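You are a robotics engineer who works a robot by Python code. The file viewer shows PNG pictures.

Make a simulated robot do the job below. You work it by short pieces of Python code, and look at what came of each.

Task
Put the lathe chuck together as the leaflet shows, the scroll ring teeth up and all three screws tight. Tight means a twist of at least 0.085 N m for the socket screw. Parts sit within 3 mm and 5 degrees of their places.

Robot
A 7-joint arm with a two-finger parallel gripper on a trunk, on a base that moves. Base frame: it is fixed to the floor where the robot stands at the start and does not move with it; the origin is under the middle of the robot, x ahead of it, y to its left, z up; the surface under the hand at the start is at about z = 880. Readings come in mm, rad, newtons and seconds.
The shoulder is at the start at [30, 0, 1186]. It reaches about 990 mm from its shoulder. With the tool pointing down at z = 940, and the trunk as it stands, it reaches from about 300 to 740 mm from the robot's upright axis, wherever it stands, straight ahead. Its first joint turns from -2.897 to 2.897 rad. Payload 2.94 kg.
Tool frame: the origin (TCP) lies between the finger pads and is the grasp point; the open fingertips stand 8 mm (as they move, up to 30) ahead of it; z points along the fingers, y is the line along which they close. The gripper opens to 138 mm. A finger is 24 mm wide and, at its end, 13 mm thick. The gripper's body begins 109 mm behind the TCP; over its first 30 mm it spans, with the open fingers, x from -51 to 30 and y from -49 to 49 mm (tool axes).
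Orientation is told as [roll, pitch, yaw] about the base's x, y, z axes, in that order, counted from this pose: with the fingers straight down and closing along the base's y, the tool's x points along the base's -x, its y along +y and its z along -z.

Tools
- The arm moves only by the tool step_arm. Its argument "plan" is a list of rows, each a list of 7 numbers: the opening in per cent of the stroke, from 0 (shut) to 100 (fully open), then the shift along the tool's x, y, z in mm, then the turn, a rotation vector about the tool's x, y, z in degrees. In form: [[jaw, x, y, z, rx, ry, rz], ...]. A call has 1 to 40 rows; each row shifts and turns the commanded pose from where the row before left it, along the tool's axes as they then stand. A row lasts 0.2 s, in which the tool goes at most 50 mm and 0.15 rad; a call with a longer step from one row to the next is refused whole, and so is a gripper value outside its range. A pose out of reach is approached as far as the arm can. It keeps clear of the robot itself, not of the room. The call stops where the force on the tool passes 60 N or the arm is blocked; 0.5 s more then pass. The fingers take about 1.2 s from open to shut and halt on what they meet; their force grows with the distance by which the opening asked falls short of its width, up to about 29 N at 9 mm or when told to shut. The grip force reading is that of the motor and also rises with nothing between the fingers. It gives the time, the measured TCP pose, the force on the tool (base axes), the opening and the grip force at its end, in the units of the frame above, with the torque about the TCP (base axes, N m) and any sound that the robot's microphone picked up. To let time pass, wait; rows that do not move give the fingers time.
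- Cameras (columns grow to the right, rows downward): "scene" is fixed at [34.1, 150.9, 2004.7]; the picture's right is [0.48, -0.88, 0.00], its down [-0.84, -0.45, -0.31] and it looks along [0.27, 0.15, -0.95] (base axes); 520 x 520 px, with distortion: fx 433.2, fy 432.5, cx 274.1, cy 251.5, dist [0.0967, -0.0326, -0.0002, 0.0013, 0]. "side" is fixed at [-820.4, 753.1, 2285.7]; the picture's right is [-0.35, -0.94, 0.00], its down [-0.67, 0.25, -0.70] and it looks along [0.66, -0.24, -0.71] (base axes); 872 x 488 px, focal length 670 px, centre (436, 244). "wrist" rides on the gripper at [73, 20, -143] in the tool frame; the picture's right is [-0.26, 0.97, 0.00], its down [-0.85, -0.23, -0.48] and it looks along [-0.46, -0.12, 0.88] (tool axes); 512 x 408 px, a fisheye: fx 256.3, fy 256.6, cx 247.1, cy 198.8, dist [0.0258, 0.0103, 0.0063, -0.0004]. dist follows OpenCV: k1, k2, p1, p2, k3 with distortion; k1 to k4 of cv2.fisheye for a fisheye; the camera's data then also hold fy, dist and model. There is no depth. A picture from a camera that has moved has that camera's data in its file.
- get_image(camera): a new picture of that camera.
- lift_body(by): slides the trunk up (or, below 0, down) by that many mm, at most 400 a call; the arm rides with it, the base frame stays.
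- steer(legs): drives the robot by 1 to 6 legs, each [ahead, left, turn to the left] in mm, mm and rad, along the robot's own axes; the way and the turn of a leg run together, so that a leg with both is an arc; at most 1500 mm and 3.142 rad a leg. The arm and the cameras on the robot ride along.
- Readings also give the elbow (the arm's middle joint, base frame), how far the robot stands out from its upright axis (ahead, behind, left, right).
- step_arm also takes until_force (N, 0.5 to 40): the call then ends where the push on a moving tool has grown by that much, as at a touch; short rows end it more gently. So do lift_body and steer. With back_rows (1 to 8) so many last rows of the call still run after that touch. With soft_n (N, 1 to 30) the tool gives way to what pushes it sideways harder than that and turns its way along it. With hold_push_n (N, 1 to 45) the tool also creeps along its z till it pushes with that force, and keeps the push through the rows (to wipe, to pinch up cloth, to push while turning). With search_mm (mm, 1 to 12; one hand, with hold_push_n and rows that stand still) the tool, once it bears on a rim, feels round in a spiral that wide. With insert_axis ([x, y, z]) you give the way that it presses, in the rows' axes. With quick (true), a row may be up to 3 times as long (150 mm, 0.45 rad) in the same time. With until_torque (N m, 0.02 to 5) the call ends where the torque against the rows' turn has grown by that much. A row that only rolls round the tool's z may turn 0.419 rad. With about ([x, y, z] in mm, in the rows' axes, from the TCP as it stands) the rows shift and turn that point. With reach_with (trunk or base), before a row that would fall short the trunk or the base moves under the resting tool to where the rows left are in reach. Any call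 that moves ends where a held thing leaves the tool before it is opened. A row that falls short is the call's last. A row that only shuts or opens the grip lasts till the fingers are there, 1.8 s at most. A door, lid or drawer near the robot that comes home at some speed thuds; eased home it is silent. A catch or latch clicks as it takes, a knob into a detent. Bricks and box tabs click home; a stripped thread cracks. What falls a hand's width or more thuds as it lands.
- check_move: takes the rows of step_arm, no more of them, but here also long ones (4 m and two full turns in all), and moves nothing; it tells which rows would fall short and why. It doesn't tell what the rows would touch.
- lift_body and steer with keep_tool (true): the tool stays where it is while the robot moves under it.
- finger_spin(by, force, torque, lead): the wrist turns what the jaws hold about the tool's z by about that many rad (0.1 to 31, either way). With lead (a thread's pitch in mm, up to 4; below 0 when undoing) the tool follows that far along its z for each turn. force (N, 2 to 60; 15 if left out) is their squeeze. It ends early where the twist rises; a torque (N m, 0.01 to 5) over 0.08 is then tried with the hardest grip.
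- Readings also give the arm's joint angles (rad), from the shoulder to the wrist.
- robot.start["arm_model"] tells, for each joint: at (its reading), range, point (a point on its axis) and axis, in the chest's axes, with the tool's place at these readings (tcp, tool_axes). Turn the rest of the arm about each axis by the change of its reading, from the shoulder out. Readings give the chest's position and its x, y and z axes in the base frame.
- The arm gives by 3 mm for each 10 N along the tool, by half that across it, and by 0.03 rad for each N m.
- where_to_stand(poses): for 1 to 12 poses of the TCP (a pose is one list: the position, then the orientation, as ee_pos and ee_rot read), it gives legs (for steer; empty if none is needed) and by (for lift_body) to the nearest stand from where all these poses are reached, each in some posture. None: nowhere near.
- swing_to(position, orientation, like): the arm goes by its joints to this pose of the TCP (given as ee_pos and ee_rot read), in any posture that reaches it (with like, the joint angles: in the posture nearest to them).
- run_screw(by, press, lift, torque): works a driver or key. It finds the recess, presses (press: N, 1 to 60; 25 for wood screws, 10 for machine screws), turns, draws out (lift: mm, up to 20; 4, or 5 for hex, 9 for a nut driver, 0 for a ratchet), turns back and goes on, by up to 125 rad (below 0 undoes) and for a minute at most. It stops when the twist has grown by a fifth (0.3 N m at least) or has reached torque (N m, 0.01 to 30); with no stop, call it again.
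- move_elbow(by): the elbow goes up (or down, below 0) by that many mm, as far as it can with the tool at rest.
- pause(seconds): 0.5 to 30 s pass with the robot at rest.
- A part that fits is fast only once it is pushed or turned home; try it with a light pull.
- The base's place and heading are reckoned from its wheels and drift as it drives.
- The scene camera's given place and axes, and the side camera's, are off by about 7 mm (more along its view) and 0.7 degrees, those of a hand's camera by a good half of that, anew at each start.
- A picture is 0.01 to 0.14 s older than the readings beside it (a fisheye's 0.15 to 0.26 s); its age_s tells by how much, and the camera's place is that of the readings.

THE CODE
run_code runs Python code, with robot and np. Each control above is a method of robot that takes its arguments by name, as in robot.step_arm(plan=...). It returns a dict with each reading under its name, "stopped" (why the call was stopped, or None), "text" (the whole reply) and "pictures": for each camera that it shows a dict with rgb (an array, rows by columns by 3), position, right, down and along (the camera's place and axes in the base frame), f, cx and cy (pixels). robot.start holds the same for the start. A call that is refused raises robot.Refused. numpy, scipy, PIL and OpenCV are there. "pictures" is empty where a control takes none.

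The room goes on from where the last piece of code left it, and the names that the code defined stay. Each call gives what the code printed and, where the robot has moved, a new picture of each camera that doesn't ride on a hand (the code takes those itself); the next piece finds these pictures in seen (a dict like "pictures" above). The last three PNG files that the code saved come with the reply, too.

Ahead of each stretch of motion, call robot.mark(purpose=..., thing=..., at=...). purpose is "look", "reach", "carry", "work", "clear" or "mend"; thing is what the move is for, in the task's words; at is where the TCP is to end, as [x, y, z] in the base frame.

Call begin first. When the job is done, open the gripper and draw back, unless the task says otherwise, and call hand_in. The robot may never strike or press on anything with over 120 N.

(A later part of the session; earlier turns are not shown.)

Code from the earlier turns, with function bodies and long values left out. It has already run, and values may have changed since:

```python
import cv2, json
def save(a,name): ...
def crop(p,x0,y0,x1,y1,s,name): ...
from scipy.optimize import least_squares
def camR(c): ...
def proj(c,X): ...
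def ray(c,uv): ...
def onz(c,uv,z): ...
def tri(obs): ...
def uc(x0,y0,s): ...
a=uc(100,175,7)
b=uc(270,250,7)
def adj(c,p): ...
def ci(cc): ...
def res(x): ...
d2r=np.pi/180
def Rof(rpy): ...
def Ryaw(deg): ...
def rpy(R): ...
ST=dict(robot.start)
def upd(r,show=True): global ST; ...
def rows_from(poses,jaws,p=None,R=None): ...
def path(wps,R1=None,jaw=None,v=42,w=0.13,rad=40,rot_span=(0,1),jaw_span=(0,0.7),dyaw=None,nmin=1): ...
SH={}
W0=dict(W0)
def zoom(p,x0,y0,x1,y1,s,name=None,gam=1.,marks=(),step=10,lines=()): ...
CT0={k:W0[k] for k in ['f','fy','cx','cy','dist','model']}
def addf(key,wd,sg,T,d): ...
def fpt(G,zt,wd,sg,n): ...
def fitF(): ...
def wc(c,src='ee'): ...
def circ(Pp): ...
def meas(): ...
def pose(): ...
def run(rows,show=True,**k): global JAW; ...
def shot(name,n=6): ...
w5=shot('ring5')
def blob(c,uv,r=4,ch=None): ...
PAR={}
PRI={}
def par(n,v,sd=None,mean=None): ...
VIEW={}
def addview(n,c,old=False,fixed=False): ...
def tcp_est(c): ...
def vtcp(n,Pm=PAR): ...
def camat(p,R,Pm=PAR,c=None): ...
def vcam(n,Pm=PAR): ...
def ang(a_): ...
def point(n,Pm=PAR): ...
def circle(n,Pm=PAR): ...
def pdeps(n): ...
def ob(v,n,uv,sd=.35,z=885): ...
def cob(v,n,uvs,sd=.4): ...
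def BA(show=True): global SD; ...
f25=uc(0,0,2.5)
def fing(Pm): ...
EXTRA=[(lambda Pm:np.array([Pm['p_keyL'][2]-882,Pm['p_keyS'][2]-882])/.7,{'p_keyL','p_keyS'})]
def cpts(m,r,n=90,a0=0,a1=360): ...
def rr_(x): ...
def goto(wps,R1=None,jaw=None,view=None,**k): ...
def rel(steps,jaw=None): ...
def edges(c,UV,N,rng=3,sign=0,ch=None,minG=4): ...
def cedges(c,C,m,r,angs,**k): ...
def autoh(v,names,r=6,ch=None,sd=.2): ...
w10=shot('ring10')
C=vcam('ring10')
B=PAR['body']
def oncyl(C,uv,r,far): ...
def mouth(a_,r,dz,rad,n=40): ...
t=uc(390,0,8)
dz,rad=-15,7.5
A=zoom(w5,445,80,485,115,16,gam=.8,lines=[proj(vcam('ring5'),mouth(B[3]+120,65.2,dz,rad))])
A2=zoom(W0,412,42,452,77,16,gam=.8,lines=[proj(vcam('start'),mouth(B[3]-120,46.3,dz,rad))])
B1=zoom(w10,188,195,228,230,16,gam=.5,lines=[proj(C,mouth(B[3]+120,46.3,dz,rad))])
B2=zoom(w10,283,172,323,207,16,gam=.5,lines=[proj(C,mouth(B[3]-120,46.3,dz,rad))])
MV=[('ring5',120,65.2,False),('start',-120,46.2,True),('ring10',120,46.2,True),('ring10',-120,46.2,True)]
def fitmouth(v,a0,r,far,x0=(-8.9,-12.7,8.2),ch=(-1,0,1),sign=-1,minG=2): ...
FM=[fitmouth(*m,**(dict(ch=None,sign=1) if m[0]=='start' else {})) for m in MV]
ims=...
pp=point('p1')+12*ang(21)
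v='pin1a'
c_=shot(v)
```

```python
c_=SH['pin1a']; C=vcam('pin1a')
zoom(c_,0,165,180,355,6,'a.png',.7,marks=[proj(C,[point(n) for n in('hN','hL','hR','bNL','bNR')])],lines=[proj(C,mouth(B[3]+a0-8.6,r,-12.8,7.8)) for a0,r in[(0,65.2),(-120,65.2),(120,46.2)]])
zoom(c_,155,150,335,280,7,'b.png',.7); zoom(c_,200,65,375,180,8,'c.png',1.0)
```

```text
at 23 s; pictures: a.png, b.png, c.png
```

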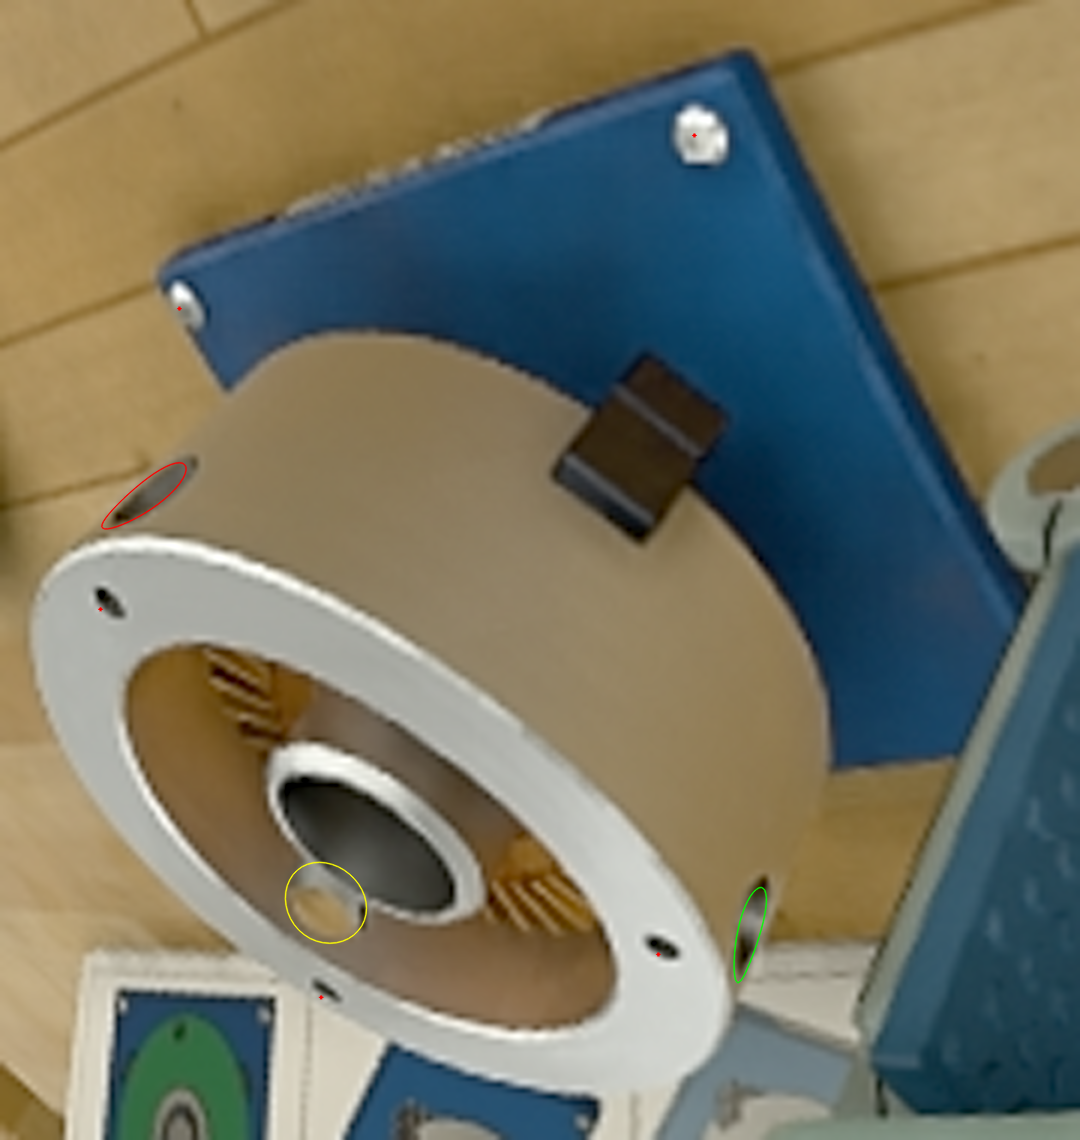

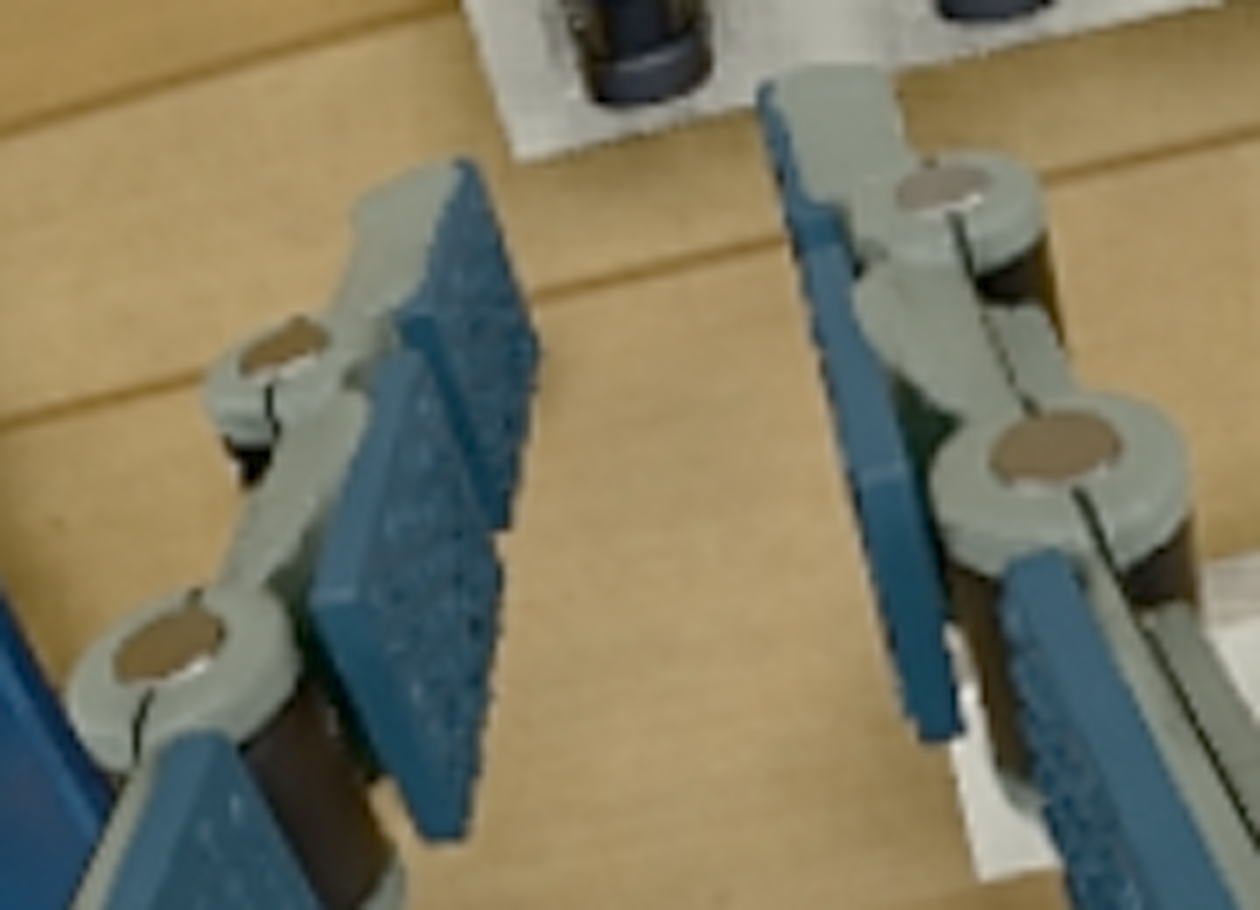

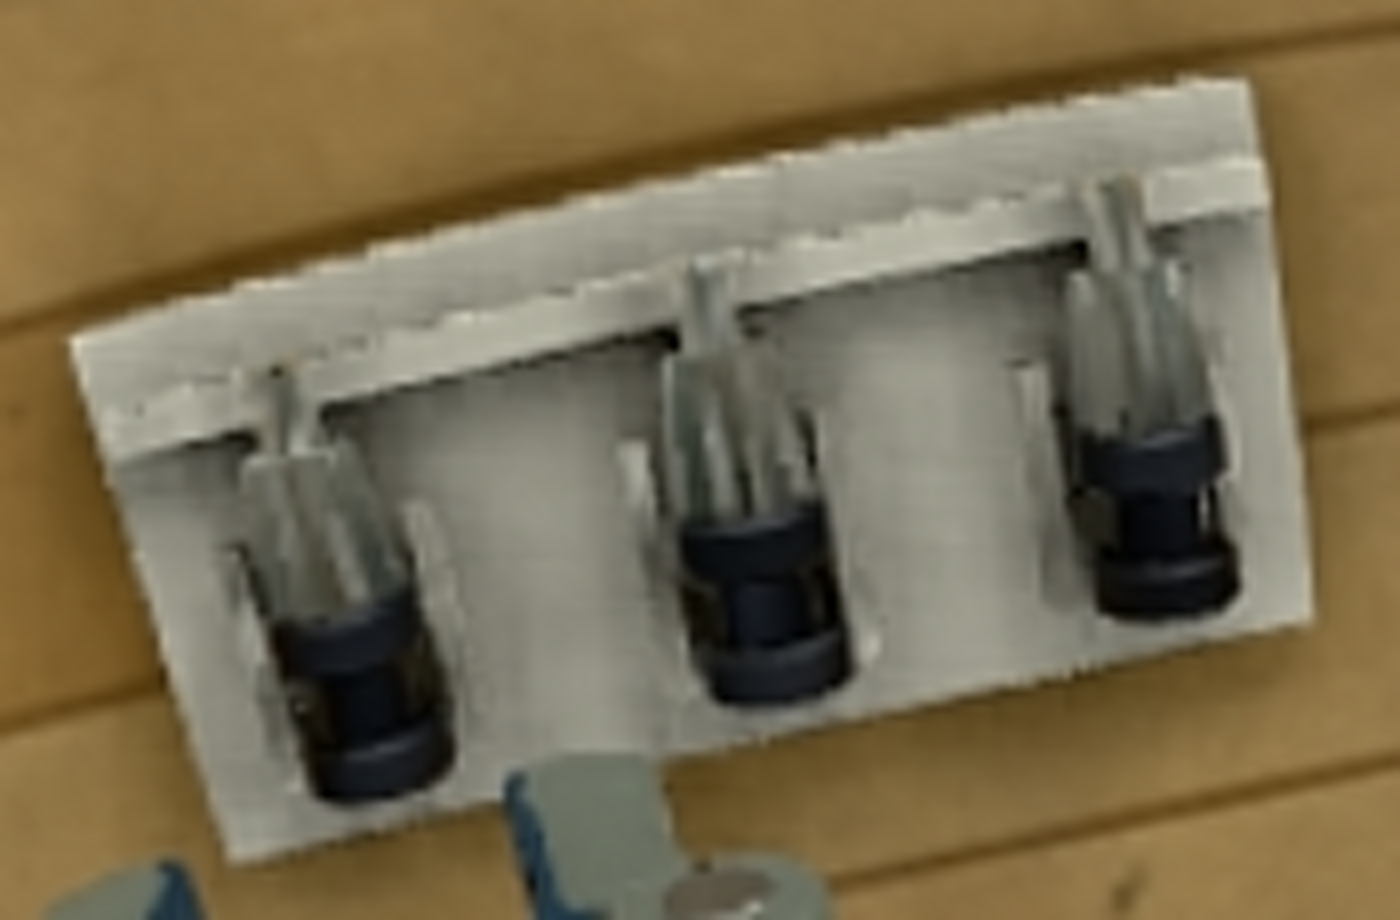

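```python
t=uc(0,165,6); v='pin1a'
for n,q in dict(hN=(109,602),hL=(661,947),hR=(327,991)).items(): ob(v,n,t(*q),.25)
ob(v,'bNL',t(701,135),.6); ob(v,'bNR',t(186,304),.6); ob(v,'lbr',t(88,952),.7)
for n,q in dict(s2=(866,650),s3=(946,628),keyL=(704,824),keyS=(733,712)).items(): ob(v,n,f25(*q),.8)
t=uc(200,65,8); t6=uc(355,10,11)
for n,q,q6,qs,qd in [('rk0',(70,340),(86,157),(423,839),(739,820)),('rk1',(1247,78),(935,107),(94,793),None),('rk2',(1314,623),(980,571),(135,647),(357,908)),('rk3',(229,865),(177,657),(451,684),(637,714))]:
    ob(v,n,t(*q),.4); ob('ring6',n,t6(*q6),.4); ob('S',n,a(*qs),.7)
    if qd: ob('D',n,b(*qd),.7)
for n,q in dict(p1=(363,697),p2=(767,605),p3=(1160,522)).items(): ob(v,n,t(*q),.6)
ob(v,'pt1',t(284,370),.6); ob('ring6','pt1',t6(287,192),.5); ob(v,'pt2',t(705,260),.6); ob('ring6','pt2',t6(592,175),.5); ob(v,'pt3',t(1115,180),.6); ob('ring6','pt3',t6(867,160),.5)
t=uc(155,150,7)
addf('p',28.4,-1,t,dict(tn=(470,158),tf=(541,345),dn=(436,316),df=(511,528),mn=(358,597),mf=(466,836),p1=(285,348),p2=(169,646)))
addf('p',28.4,1,t,dict(tn=(754,88),mn=(856,476),mf=(921,743),p1=(942,188),p2=(1056,446)))
par('f_p',[29,0,0],[5,.3,.03])
for k in ['f_s','f_r']: PRI[k][1][2]=.03
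EXTRA[1]=(fing,{'he','G','f_s','f_r','f_p'})
BA(); CT=adj(CT0,PAR['he']); print(PAR['G'],[PAR[k].round(3).tolist() for k in ['f_s','f_r','f_p']])
for n in ['p1','p2','p3','pt1','pt2','pt3','rk0','rk1','rk2','rk3','s1','s2','s3','keyL','keyS']: print(n,point(n),SD['p_'+n])
for i,j in [('rk0','rk1'),('rk3','rk2'),('p1','p3')]: d=point(j)-point(i); print(np.arctan2(d[1],d[0])/d2r-90)
print(vtcp(v)[0],rpy(vtcp(v)[1])/d2r)
```

```text
chi2 165.1 576 he [-0.02 -2.11  3.95  0.13  0.2   0.13] [0.2  0.42 0.87 0.1  0.07 0.03] cam [  73.08   19.57 -137.83]
  drift [ 1.05 -1.3   0.03 -0.  ] [0.7  1.24 0.35 0.  ]
  body [284.95 428.2  977.79 209.21] [0.48 0.23 0.83 0.08]
  rh [56.09] [0.13]
  Ro [65.] [0.22]
  Ri [46.84] [0.12]
  cov [304.58 154.5  888.97   7.98] [0.71 0.65 1.13 0.14]
  zhub [20.39] [0.58]
  Rhub [27.85] [0.24]
[ 11.47  11.32 -32.93 -72.42 -39.51  12.73  12.33 -36.02  12.55  12.29 -75.91   0.71] [[7.719, 0.101, -0.025], [19.277, 0.044, -0.028], [29.035, 0.127, -0.029]]
p1 [151.   589.17 895.78] [0.68 0.54 1.43]
p2 [136.24 627.91 896.68] [0.69 0.67 1.53]
p3 [121.49 666.85 896.98] [0.69 0.84 1.56]
pt1 [118.64 577.93 894.18] [0.68 0.55 1.65]
pt2 [103.45 616.93 894.66] [0.68 0.72 1.89]
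pt3 [ 88.7  655.17 896.34] [0.73 1.12 2.26]
rk0 [118.99 555.9  885.18] [0.61 0.44 1.32]
rk1 [ 75.54 669.7  889.22] [0.71 1.11 2.14]
rk2 [131.02 691.93 886.96] [0.67 0.97 1.61]
rk3 [174.62 576.95 886.26] [0.66 0.46 1.28]
s1 [257.81 668.26 907.36] [0.86 1.13 1.61]
s2 [244.9  701.71 907.61] [0.86 0.96 1.34]
s3 [231.53 734.64 908.32] [0.95 1.1  1.5 ]
keyL [408.02 668.79 882.13] [1.07 0.91 0.65]
keyS [310.55 663.66 881.67] [0.82 0.79 0.65]
20.900814410124298
20.763692011655408
20.803334227888115
[163.15 592.37 955.53] [-0.3   0.26 21.32]
at 23 s; pictures: none, as the robot has not moved
```

```python
def rect(C,o,ux,uy,xr,yr,s=12,gam=.7,grid=5,name=None):
    xs=np.arange(xr[0],xr[1],1/s); ys=np.arange(yr[0],yr[1],1/s); gx,gy=np.meshgrid(xs,ys)
    X=np.array(o)+gx[...,None]*ux+gy[...,None]*uy; uv=proj(C,X.reshape(-1,3)).reshape(*gx.shape,2).astype(np.float32)
    im=cv2.remap(C['rgb'].astype(np.float32)/255,uv[...,0],uv[...,1],cv2.INTER_CUBIC).clip(0,1)**gam; im=np.ascontiguousarray((im*255).astype(np.uint8))
    if grid:
        for x in np.arange(np.ceil(xr[0]/grid)*grid,xr[1],grid):
            for y in np.arange(np.ceil(yr[0]/grid)*grid,yr[1],grid): cv2.circle(im,(int(round((x-xr[0])*s)),int(round((y-yr[0])*s))),2 if x==0 or y==0 else 1,(255,0,0) if x==0 or y==0 else (0,255,0),-1)
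    if name: save(im,name)
    return im
o=point('p1').copy(); o[2]=895
save(np.vstack([rect(vcam(v),o,ang(20.8),ang(20.8-90),(-45,22),(-16,16),18) for v in['pin1a','ring6']]),'a.png')
o=point('p3').copy(); o[2]=895
save(np.vstack([rect(vcam(v),o,ang(20.8),ang(20.8-90),(-45,22),(-16,16),18) for v in['pin1a','ring6']]),'b.png')
```

```text
at 23 s; pictures: a.png, b.png
```

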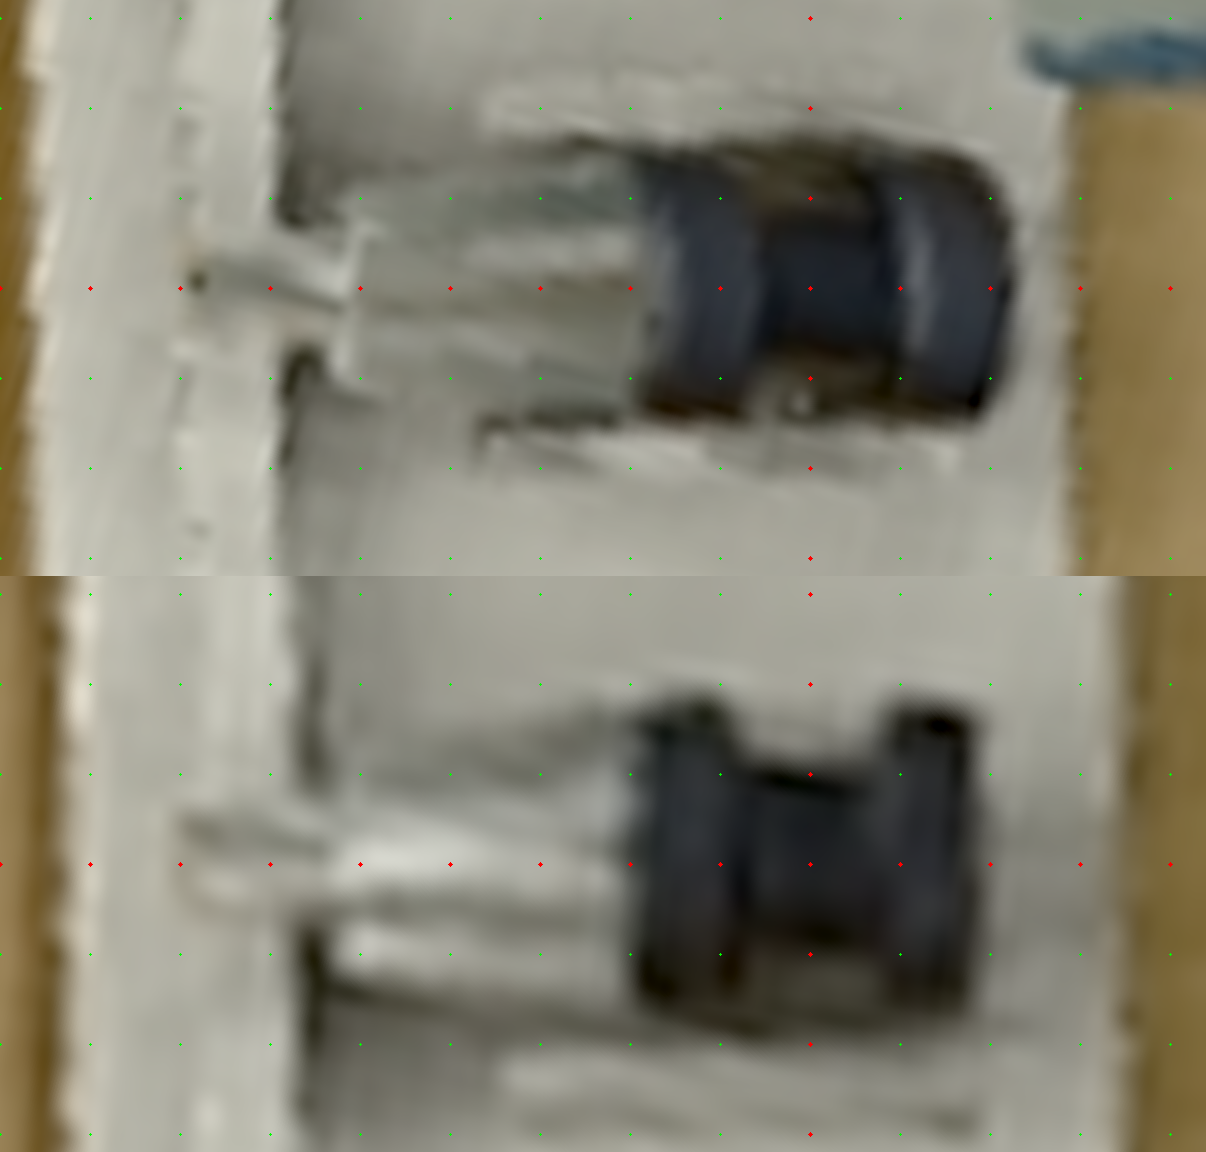

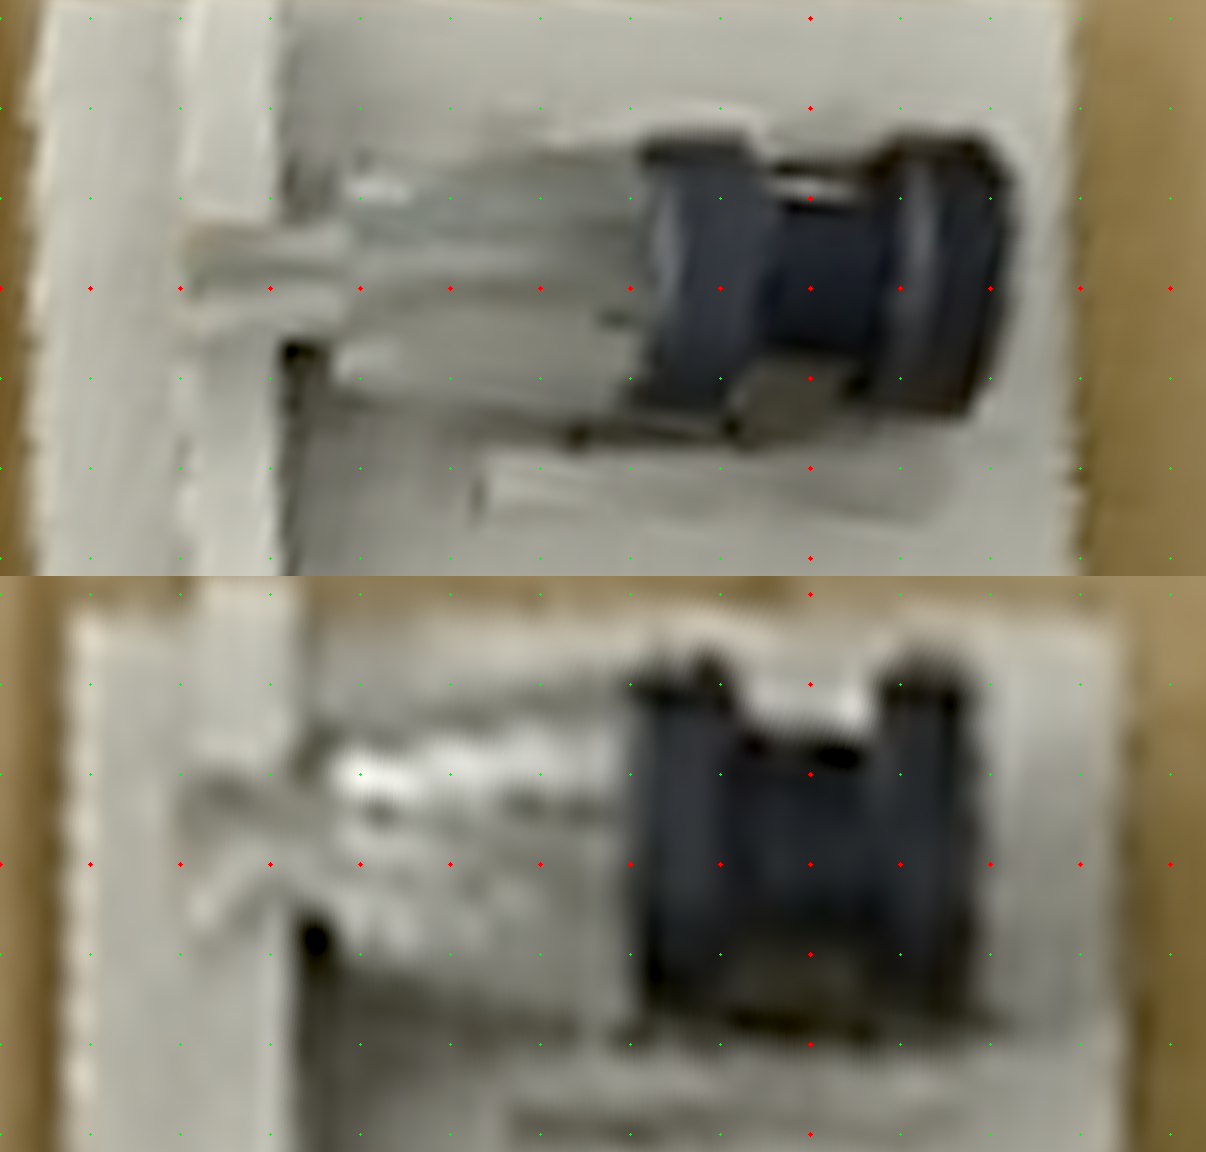

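```python
def Rfix(yaw,view):
    p,R=vtcp(view); E=R@SH[view]['cmd'][1].T; return E.T@Ryaw(yaw)
tp=point('p1')+14.6*ang(20.8); tp[2]=922.2
goto([tp+[0,0,15],tp],Rfix(20.8,'pin1a'),view='pin1a',v=12)
v='pin1b'; c_=shot(v); addview(v,c_); print(tp,vtcp(v)[0],rpy(vtcp(v)[1])/d2r)
def tcam(c): d=dict(CT); d['rgb']=c['rgb']; return d
ex,ey,ez=np.eye(3)
rect(tcam(c_),[0,0,vtcp(v)[0][2]-895.8],-ex,-ey,(-60,15),(-25,25),16,name='a.png')
zoom(c_,0,0,512,408,2.5,'b.png',.8,marks=[proj(vcam(v),[point(n) for n in('hN','hL','hR','bNL','bNR','rk0','rk1','rk2','rk3')])])
```

```text
pos [164.3, 594.5, 921.0] rpy [-0.17 -0.17 20.86] F [0.4, -0.8, -0.6] T [-0.01, 0.02, -0.02] w 28.4 g 0.0 stop None
    joint angles: [-0.808, 0.546, 0.031, 2.054, -0.04, 0.541, 0.506]
    joints allow a turn about the tool's z of: [3.491, -4.363]
    cmd [163.87 595.06 921.67] [ 0.3  -0.26 20.47]
[164.65 594.36 922.2 ] [163.78 594.11 920.91] [-0.08 -0.21 20.77]
at 24 s; pictures: scene, side, a.png, b.png
```

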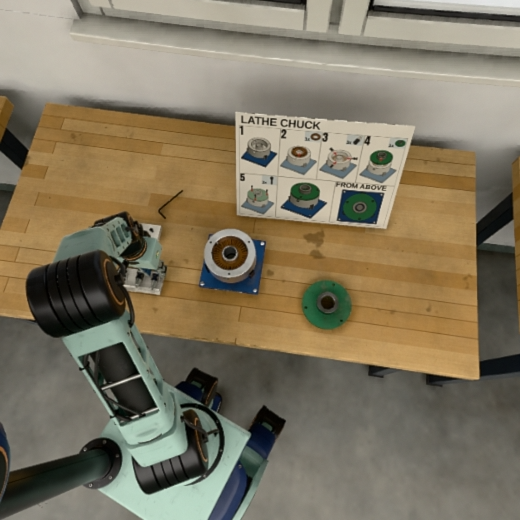

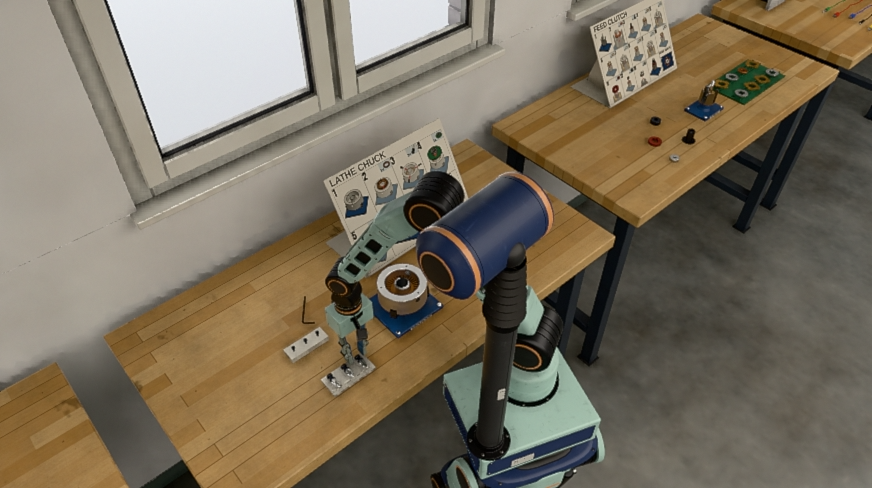

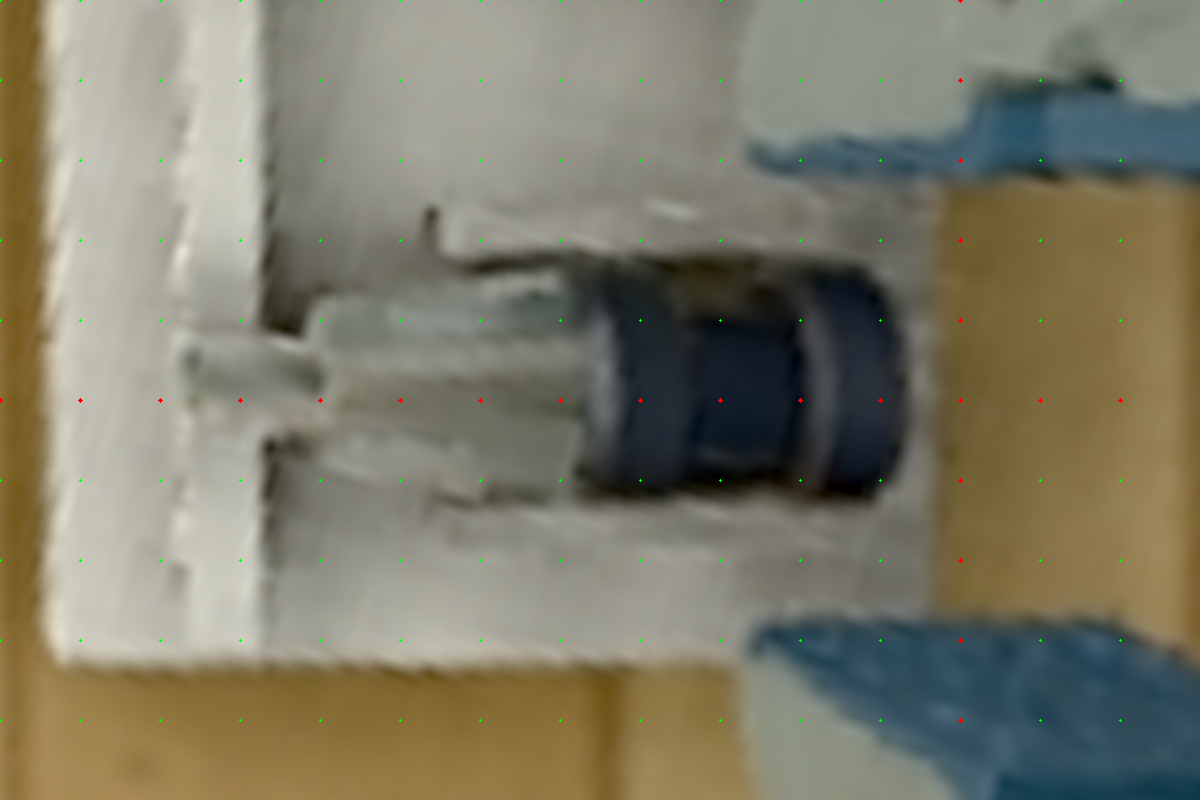

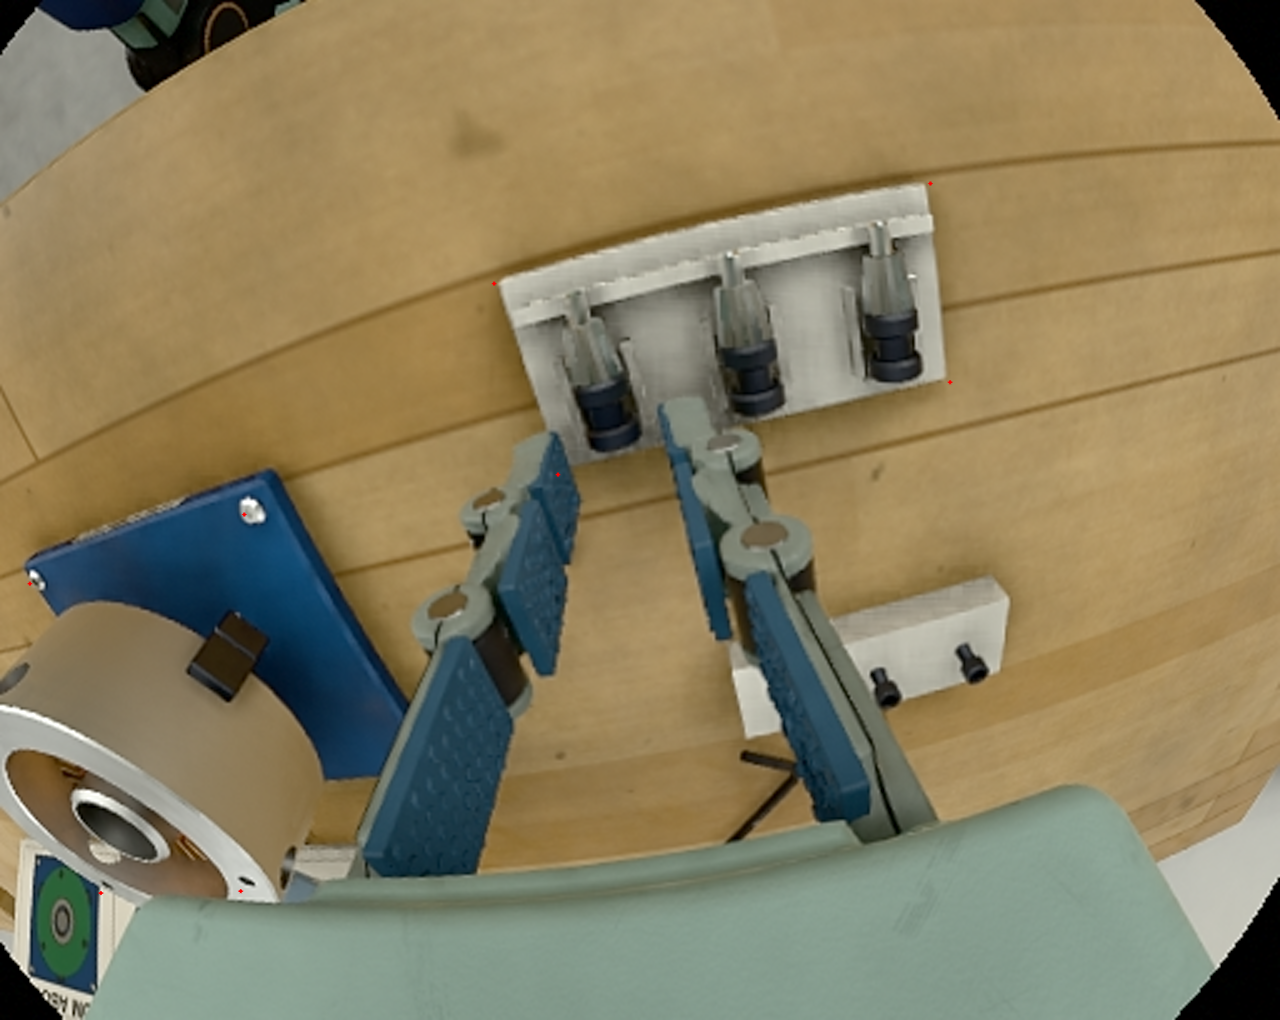

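```python
old=SH['pin1b']; c2=shot('pin1b2'); print(old['age_s'],c2['age_s'],old['position'],c2['position'],np.abs(old['rgb'].astype(float)-c2['rgb']).mean())
save(np.vstack([zoom(x,190,65,390,200,5,marks=[proj(vcam('pin1b'),[point(n) for n in('rk0','rk1','rk2','rk3')])]) for x in (old,c2)]),'a.png')
for k,c3 in SH.items(): print(k,c3['age_s'],c3['tcp'],tcp_est(c3)[0]*2-c3['tcp'],c3['cmd'][0] if 'cmd' in c3 else '',PAR.get('v_'+k,np.zeros(6))*[1,1,1,57,57,57])
print(ST['text'])
```

```text
0.244 0.244 [  87.4  586.  1062.8] [  87.4  586.  1062.8] 0.8519023820465687
start 0.256 [ 332.1  121.5 1245.5] [ 332.13  121.81 1244.85]  [ 0.    0.17 -0.26  0.02 -0.    0.2 ]
ring1 0.239 [697.5  -0.9 964.9] [697.32  -1.94 963.95]  [0. 0. 0. 0. 0. 0.]
ring2 0.238 [701.3  -1.5 915. ] [701.28  -1.05 914.58]  [0. 0. 0. 0. 0. 0.]
ring3 0.237 [701.    1.  902.2] [700.53   1.21 901.02]  [0. 0. 0. 0. 0. 0.]
ring4 0.241 [699.4   1.5 908.8] [699.27   0.96 908.87]  [0. 0. 0. 0. 0. 0.]
ring5 0.24 [ 434.8  148.7 1077.2] [ 434.65  148.36 1077.02] [ 434.  147. 1080.] [ 0.04 -0.21  0.3   0.01  0.06 -0.17]
ring6 0.248 [ 280.6  427.2 1076.5] [ 280.66  426.96 1078.11] [ 434.  147. 1080.] [ 0.12  0.66  0.04  0.03 -0.08 -0.01]
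ring7 0.245 [ 285.7  425.5 1009.4] [ 285.18  424.69 1010.51] [ 285.58  426.01 1011.87] [ 0.3   0.42  0.11  0.   -0.    0.01]
ring8 0.234 [ 283.9  428.2 1004.6] [ 284.47  428.53 1006.52] [ 283.9  428.2 1004.6] [-0.11 -0.29 -0.28  0.01  0.01 -0.03]
ring9 0.225 [ 284.7  428.  1005.2] [ 285.16  428.55 1006.61] [ 284.3  428.2 1002.8] [-0.22 -0.12 -0.36  0.01  0.01 -0.01]
ring10 0.241 [ 285.6  429.4 1004. ] [ 284.69  428.46 1004.61] [ 284.3  428.2 1002.8] [ 0.02 -0.62 -0.04 -0.01  0.01  0.02]
pin1a 0.255 [163.4 592.2 954.6] [163.11 592.53 954.86] [162.37 593.07 955.  ] [-0.11  0.01  0.8  -0.09  0.01  0.01]
pin1b 0.244 [164.3 594.5 921. ] [163.27 593.73 920.81] [163.87 595.06 921.67] [0. 0. 0. 0. 0. 0.]
pin1b2 0.244 [164.3 594.5 921. ] [163.27 593.73 920.81] [163.87 595.06 921.67] [0. 0. 0. 0. 0. 0.]
time_s: 23.9
ee_pos: [164.3, 594.5, 921.0]
ee_rot: [-0.003, -0.003, 0.364]
wrist_force: [0.4, -0.8, -0.6]
wrist_torque: [-0.01, 0.02, -0.02]
width: 28.4
grasp_force: 0.0
joint angles: [-0.808, 0.546, 0.031, 2.054, -0.04, 0.541, 0.506]
elbow: [23.5, 434.6, 1473.7]
joints allow a turn about the tool's z of: [3.491, -4.363]
trunk travel left (down, up): [-406.0, 48.0]
robot x, y, heading: [-151.4, 280.8, 0.004]
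stands out: [370.0, 283.0, 370.0, 283.0]
chest position: [-153.9, 278.8, 1184.7]
chest axes: [[1.0, 0.0006, -0.0001], [-0.0006, 1.0, -0.0001], [0.0001, 0.0001, 1.0]]
at 24 s; pictures: a.png
```

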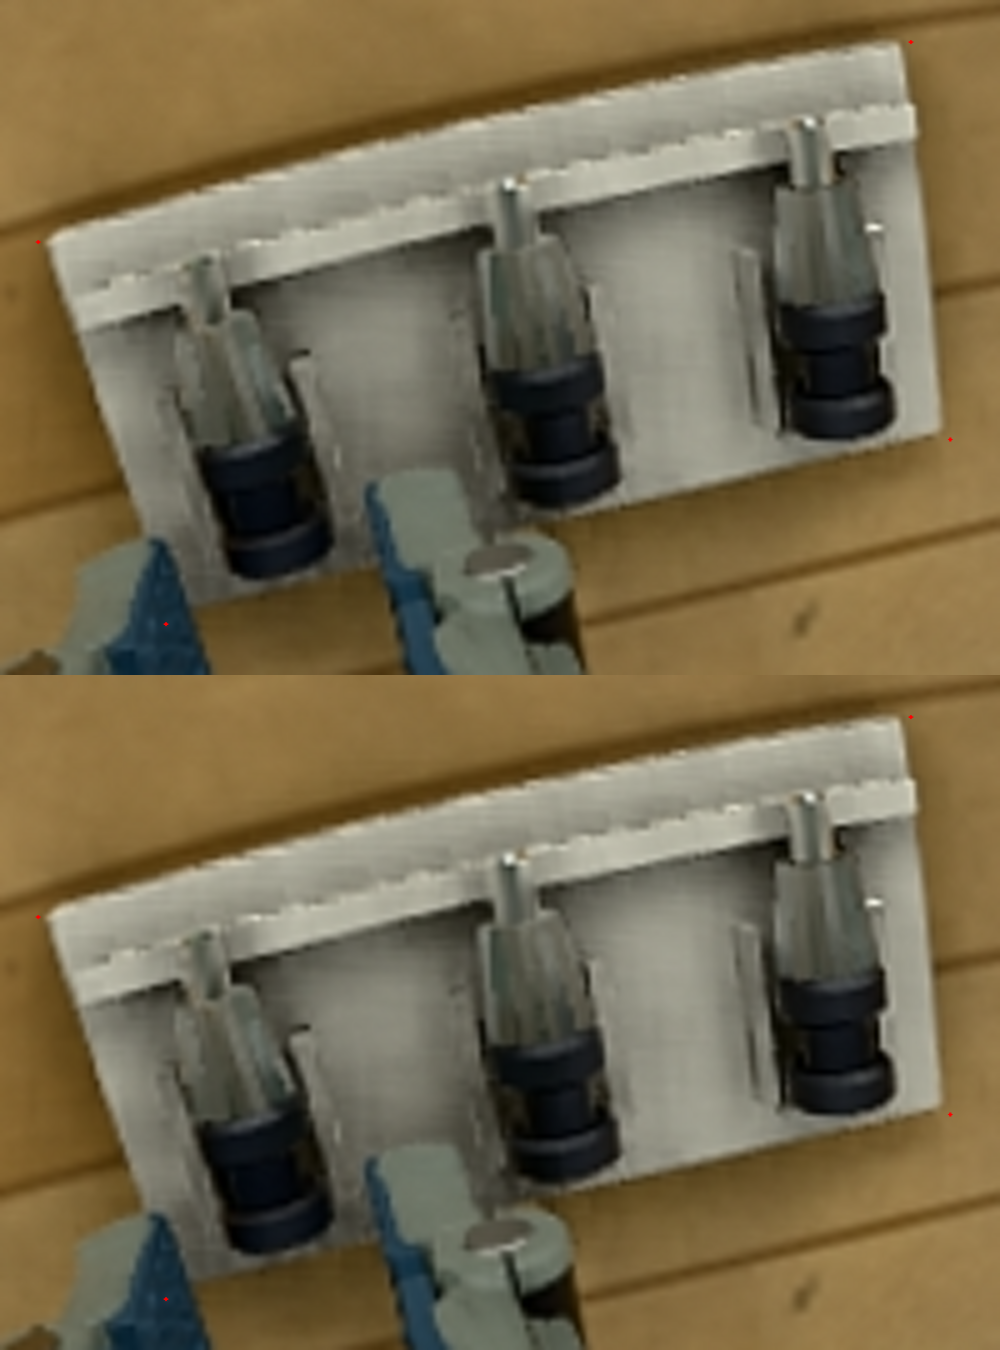

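```python
upd(robot.pause(seconds=0.5)); c2=shot('pin1b2'); print(c2['age_s'],tcp_est(c2)[0])
addview('pin1b2',c2)
save(np.vstack([zoom(x,190,65,390,200,5,marks=[proj(vcam('pin1b2'),[point(n) for n in('rk0','rk1','rk2','rk3')])]) for x in (old,c2)]),'a.png')
```

```text
pos [164.2, 594.4, 921.3] rpy [-0.17 -0.29 20.86] F [-0.3, -0.7, -0.6] T [-0.04, 0.0, 0.04] w 28.4 g 0.1 stop None
    mean force: [0.12, -0.07, -0.04]
    joint angles: [-0.808, 0.545, 0.031, 2.054, -0.04, 0.539, 0.506]
0.256 [163.68 593.97 921.18]
at 24 s; pictures: scene, side, a.png
```

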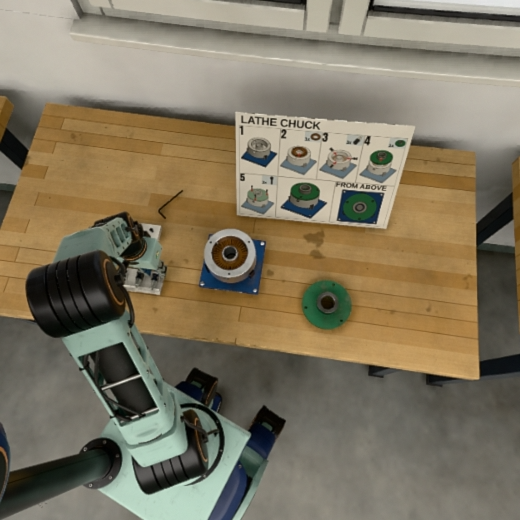

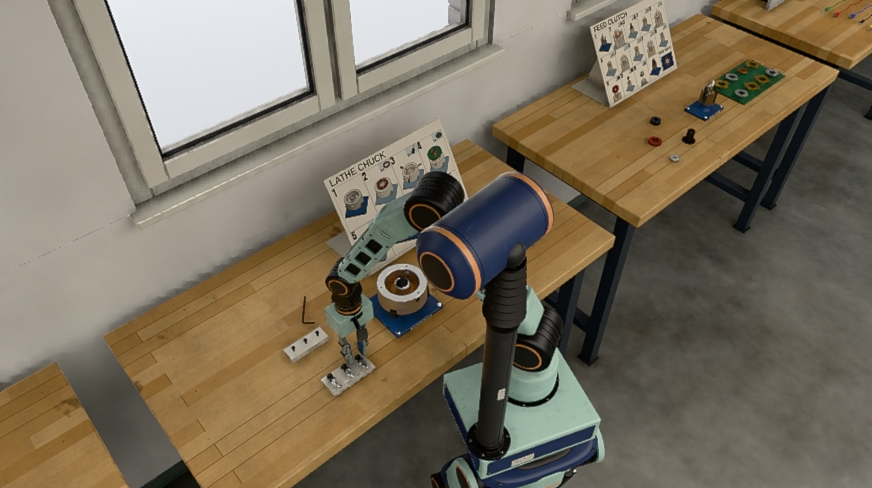

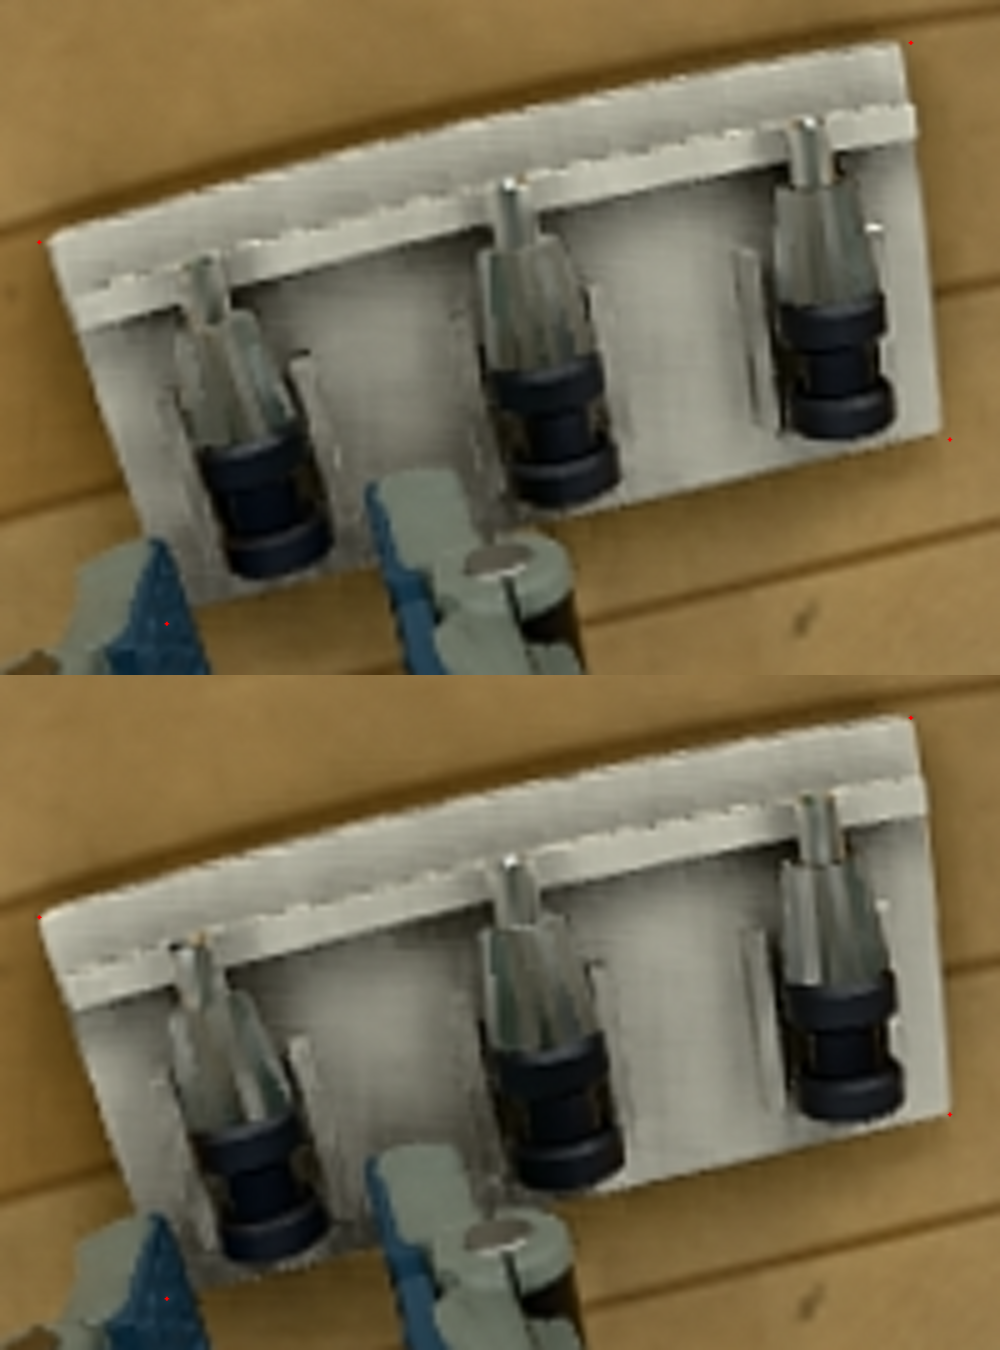

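```python
PRI['v_ring5'][1][[0,1,5]]=[3,3,.008]; PRI['v_pin1a'][1][2]=2; PRI['v_ring7'][1][2]=2
v='pin1b2'; t=uc(190,65-135,5)
for n,q in dict(rk0=(39,917),rk1=(912,717),rk2=(951,1113)).items(): ob(v,n,t(*q),.45)
BA(); CT=adj(CT0,PAR['he']); print(PAR['G'],[PAR[k].round(3).tolist() for k in ['f_s','f_r','f_p']]); print({k:PAR['v_'+k][:3] for k in ['ring5','pin1a','ring7','pin1b2']},point('p1'),vtcp(v)[0])
rect(tcam(c2),[0,0,vtcp(v)[0][2]-895.8],-ex,-ey,(-60,15),(-25,25),16,name='a.png')
def look(v,pause=True):
    if pause: upd(robot.pause(seconds=0.5),False)
    c=shot(v); addview(v,c); print(v,'est',vtcp(v)[0],rpy(vtcp(v)[1])/d2r,'Fmean',ST.get('mean force'),'T',ST['wrist_torque'],'w',ST['width']); return c
```

```text
chi2 149.5 594 he [-0.05 -2.18  4.29  0.11  0.21  0.13] [0.21 0.43 0.87 0.11 0.08 0.03] cam [  73.     19.51 -137.48]
  drift [ 0.34 -1.96  0.03  0.  ] [0.91 1.36 0.36 0.  ]
  body [285.02 428.25 977.9  209.22] [0.48 0.23 0.83 0.08]
  rh [56.02] [0.13]
  Ro [64.95] [0.22]
  Ri [46.77] [0.12]
  cov [304.51 154.93 889.24   7.93] [0.73 0.66 1.15 0.14]
  zhub [20.36] [0.58]
  Rhub [27.81] [0.24]
[ 11.45  11.31 -32.84 -72.24 -39.41  12.68  12.33 -35.89  12.54  12.26 -75.74   0.63] [[7.741, 0.067, -0.025], [19.271, 0.028, -0.029], [29.004, 0.165, -0.029]]
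{'ring5': array([-0.18, -1.26,  0.34]), 'pin1a': array([-0.17, -0.02,  1.34]), 'ring7': array([0.22, 0.49, 0.94]), 'pin1b2': array([ 0.03, -0.04,  0.06])} [151.17 589.21 895.73] [163.71 593.93 921.24]
at 24 s; pictures: a.png
```

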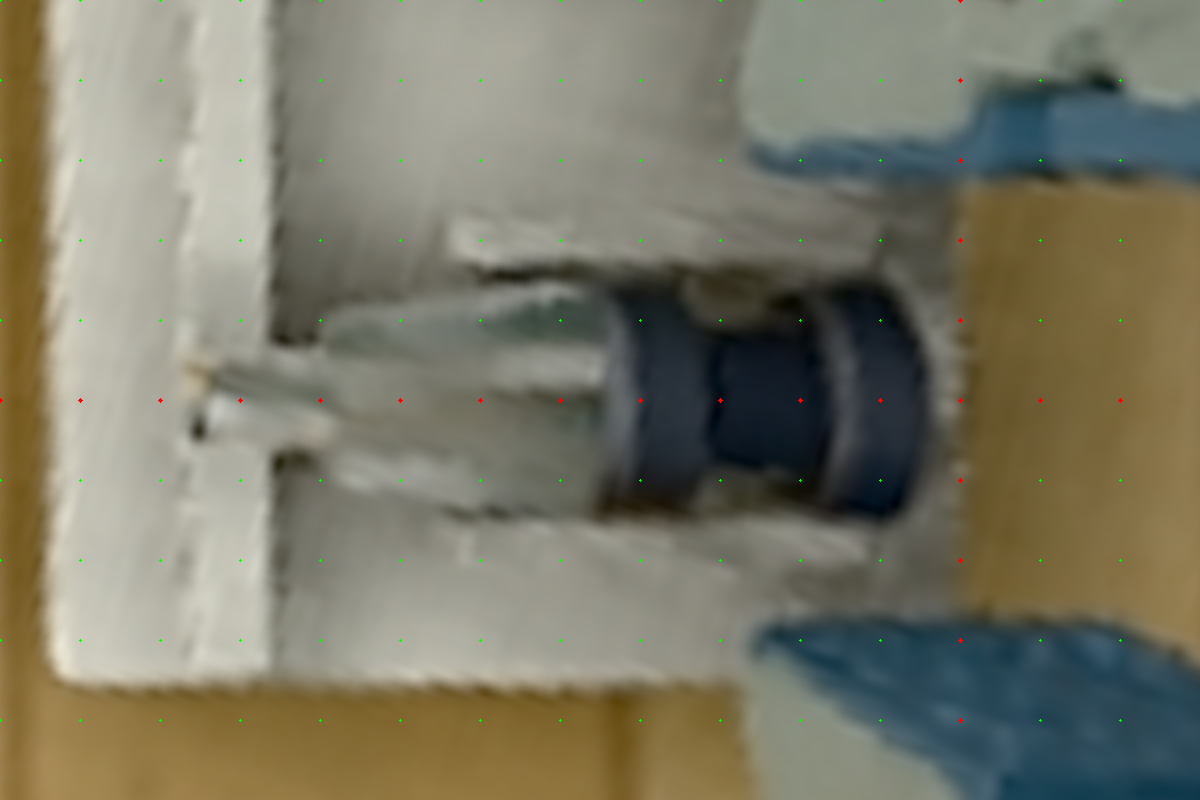

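```python
run([[15,-1.3,0,-0.3,0,0,0],[0,0,0,0,0,0,0]])
v='pin1c'; c_=look(v,False)
rect(tcam(c_),[0,0,vtcp(v)[0][2]-895.8],-ex,-ey,(-60,15),(-25,25),16,name='a.png')
zoom(c_,190,65,390,200,6,'b.png',marks=[proj(vcam(v),[point(n) for n in('rk0','rk1','rk2','rk3')])]);
```

```text
pos [163.9, 594.0, 920.6] rpy [-0.17 -0.29 20.86] F [0.0, 0.0, 0.2] T [0.02, 0.0, 0.01] w 15.9 g 28.5 stop None
    joint angles: [-0.806, 0.546, 0.031, 2.053, -0.04, 0.541, 0.506]
    joints allow a turn about the tool's z of: [3.491, -4.363]
    cmd [165.08 595.51 921.98] [ 0.3  -0.26 20.47]
pin1c est [164.32 594.09 921.  ] [-0.15 -0.28 20.83] Fmean [0.12, -0.07, -0.04] T [0.02, 0.0, 0.01] w 15.9
at 25 s; pictures: scene, side, a.png, b.png
```

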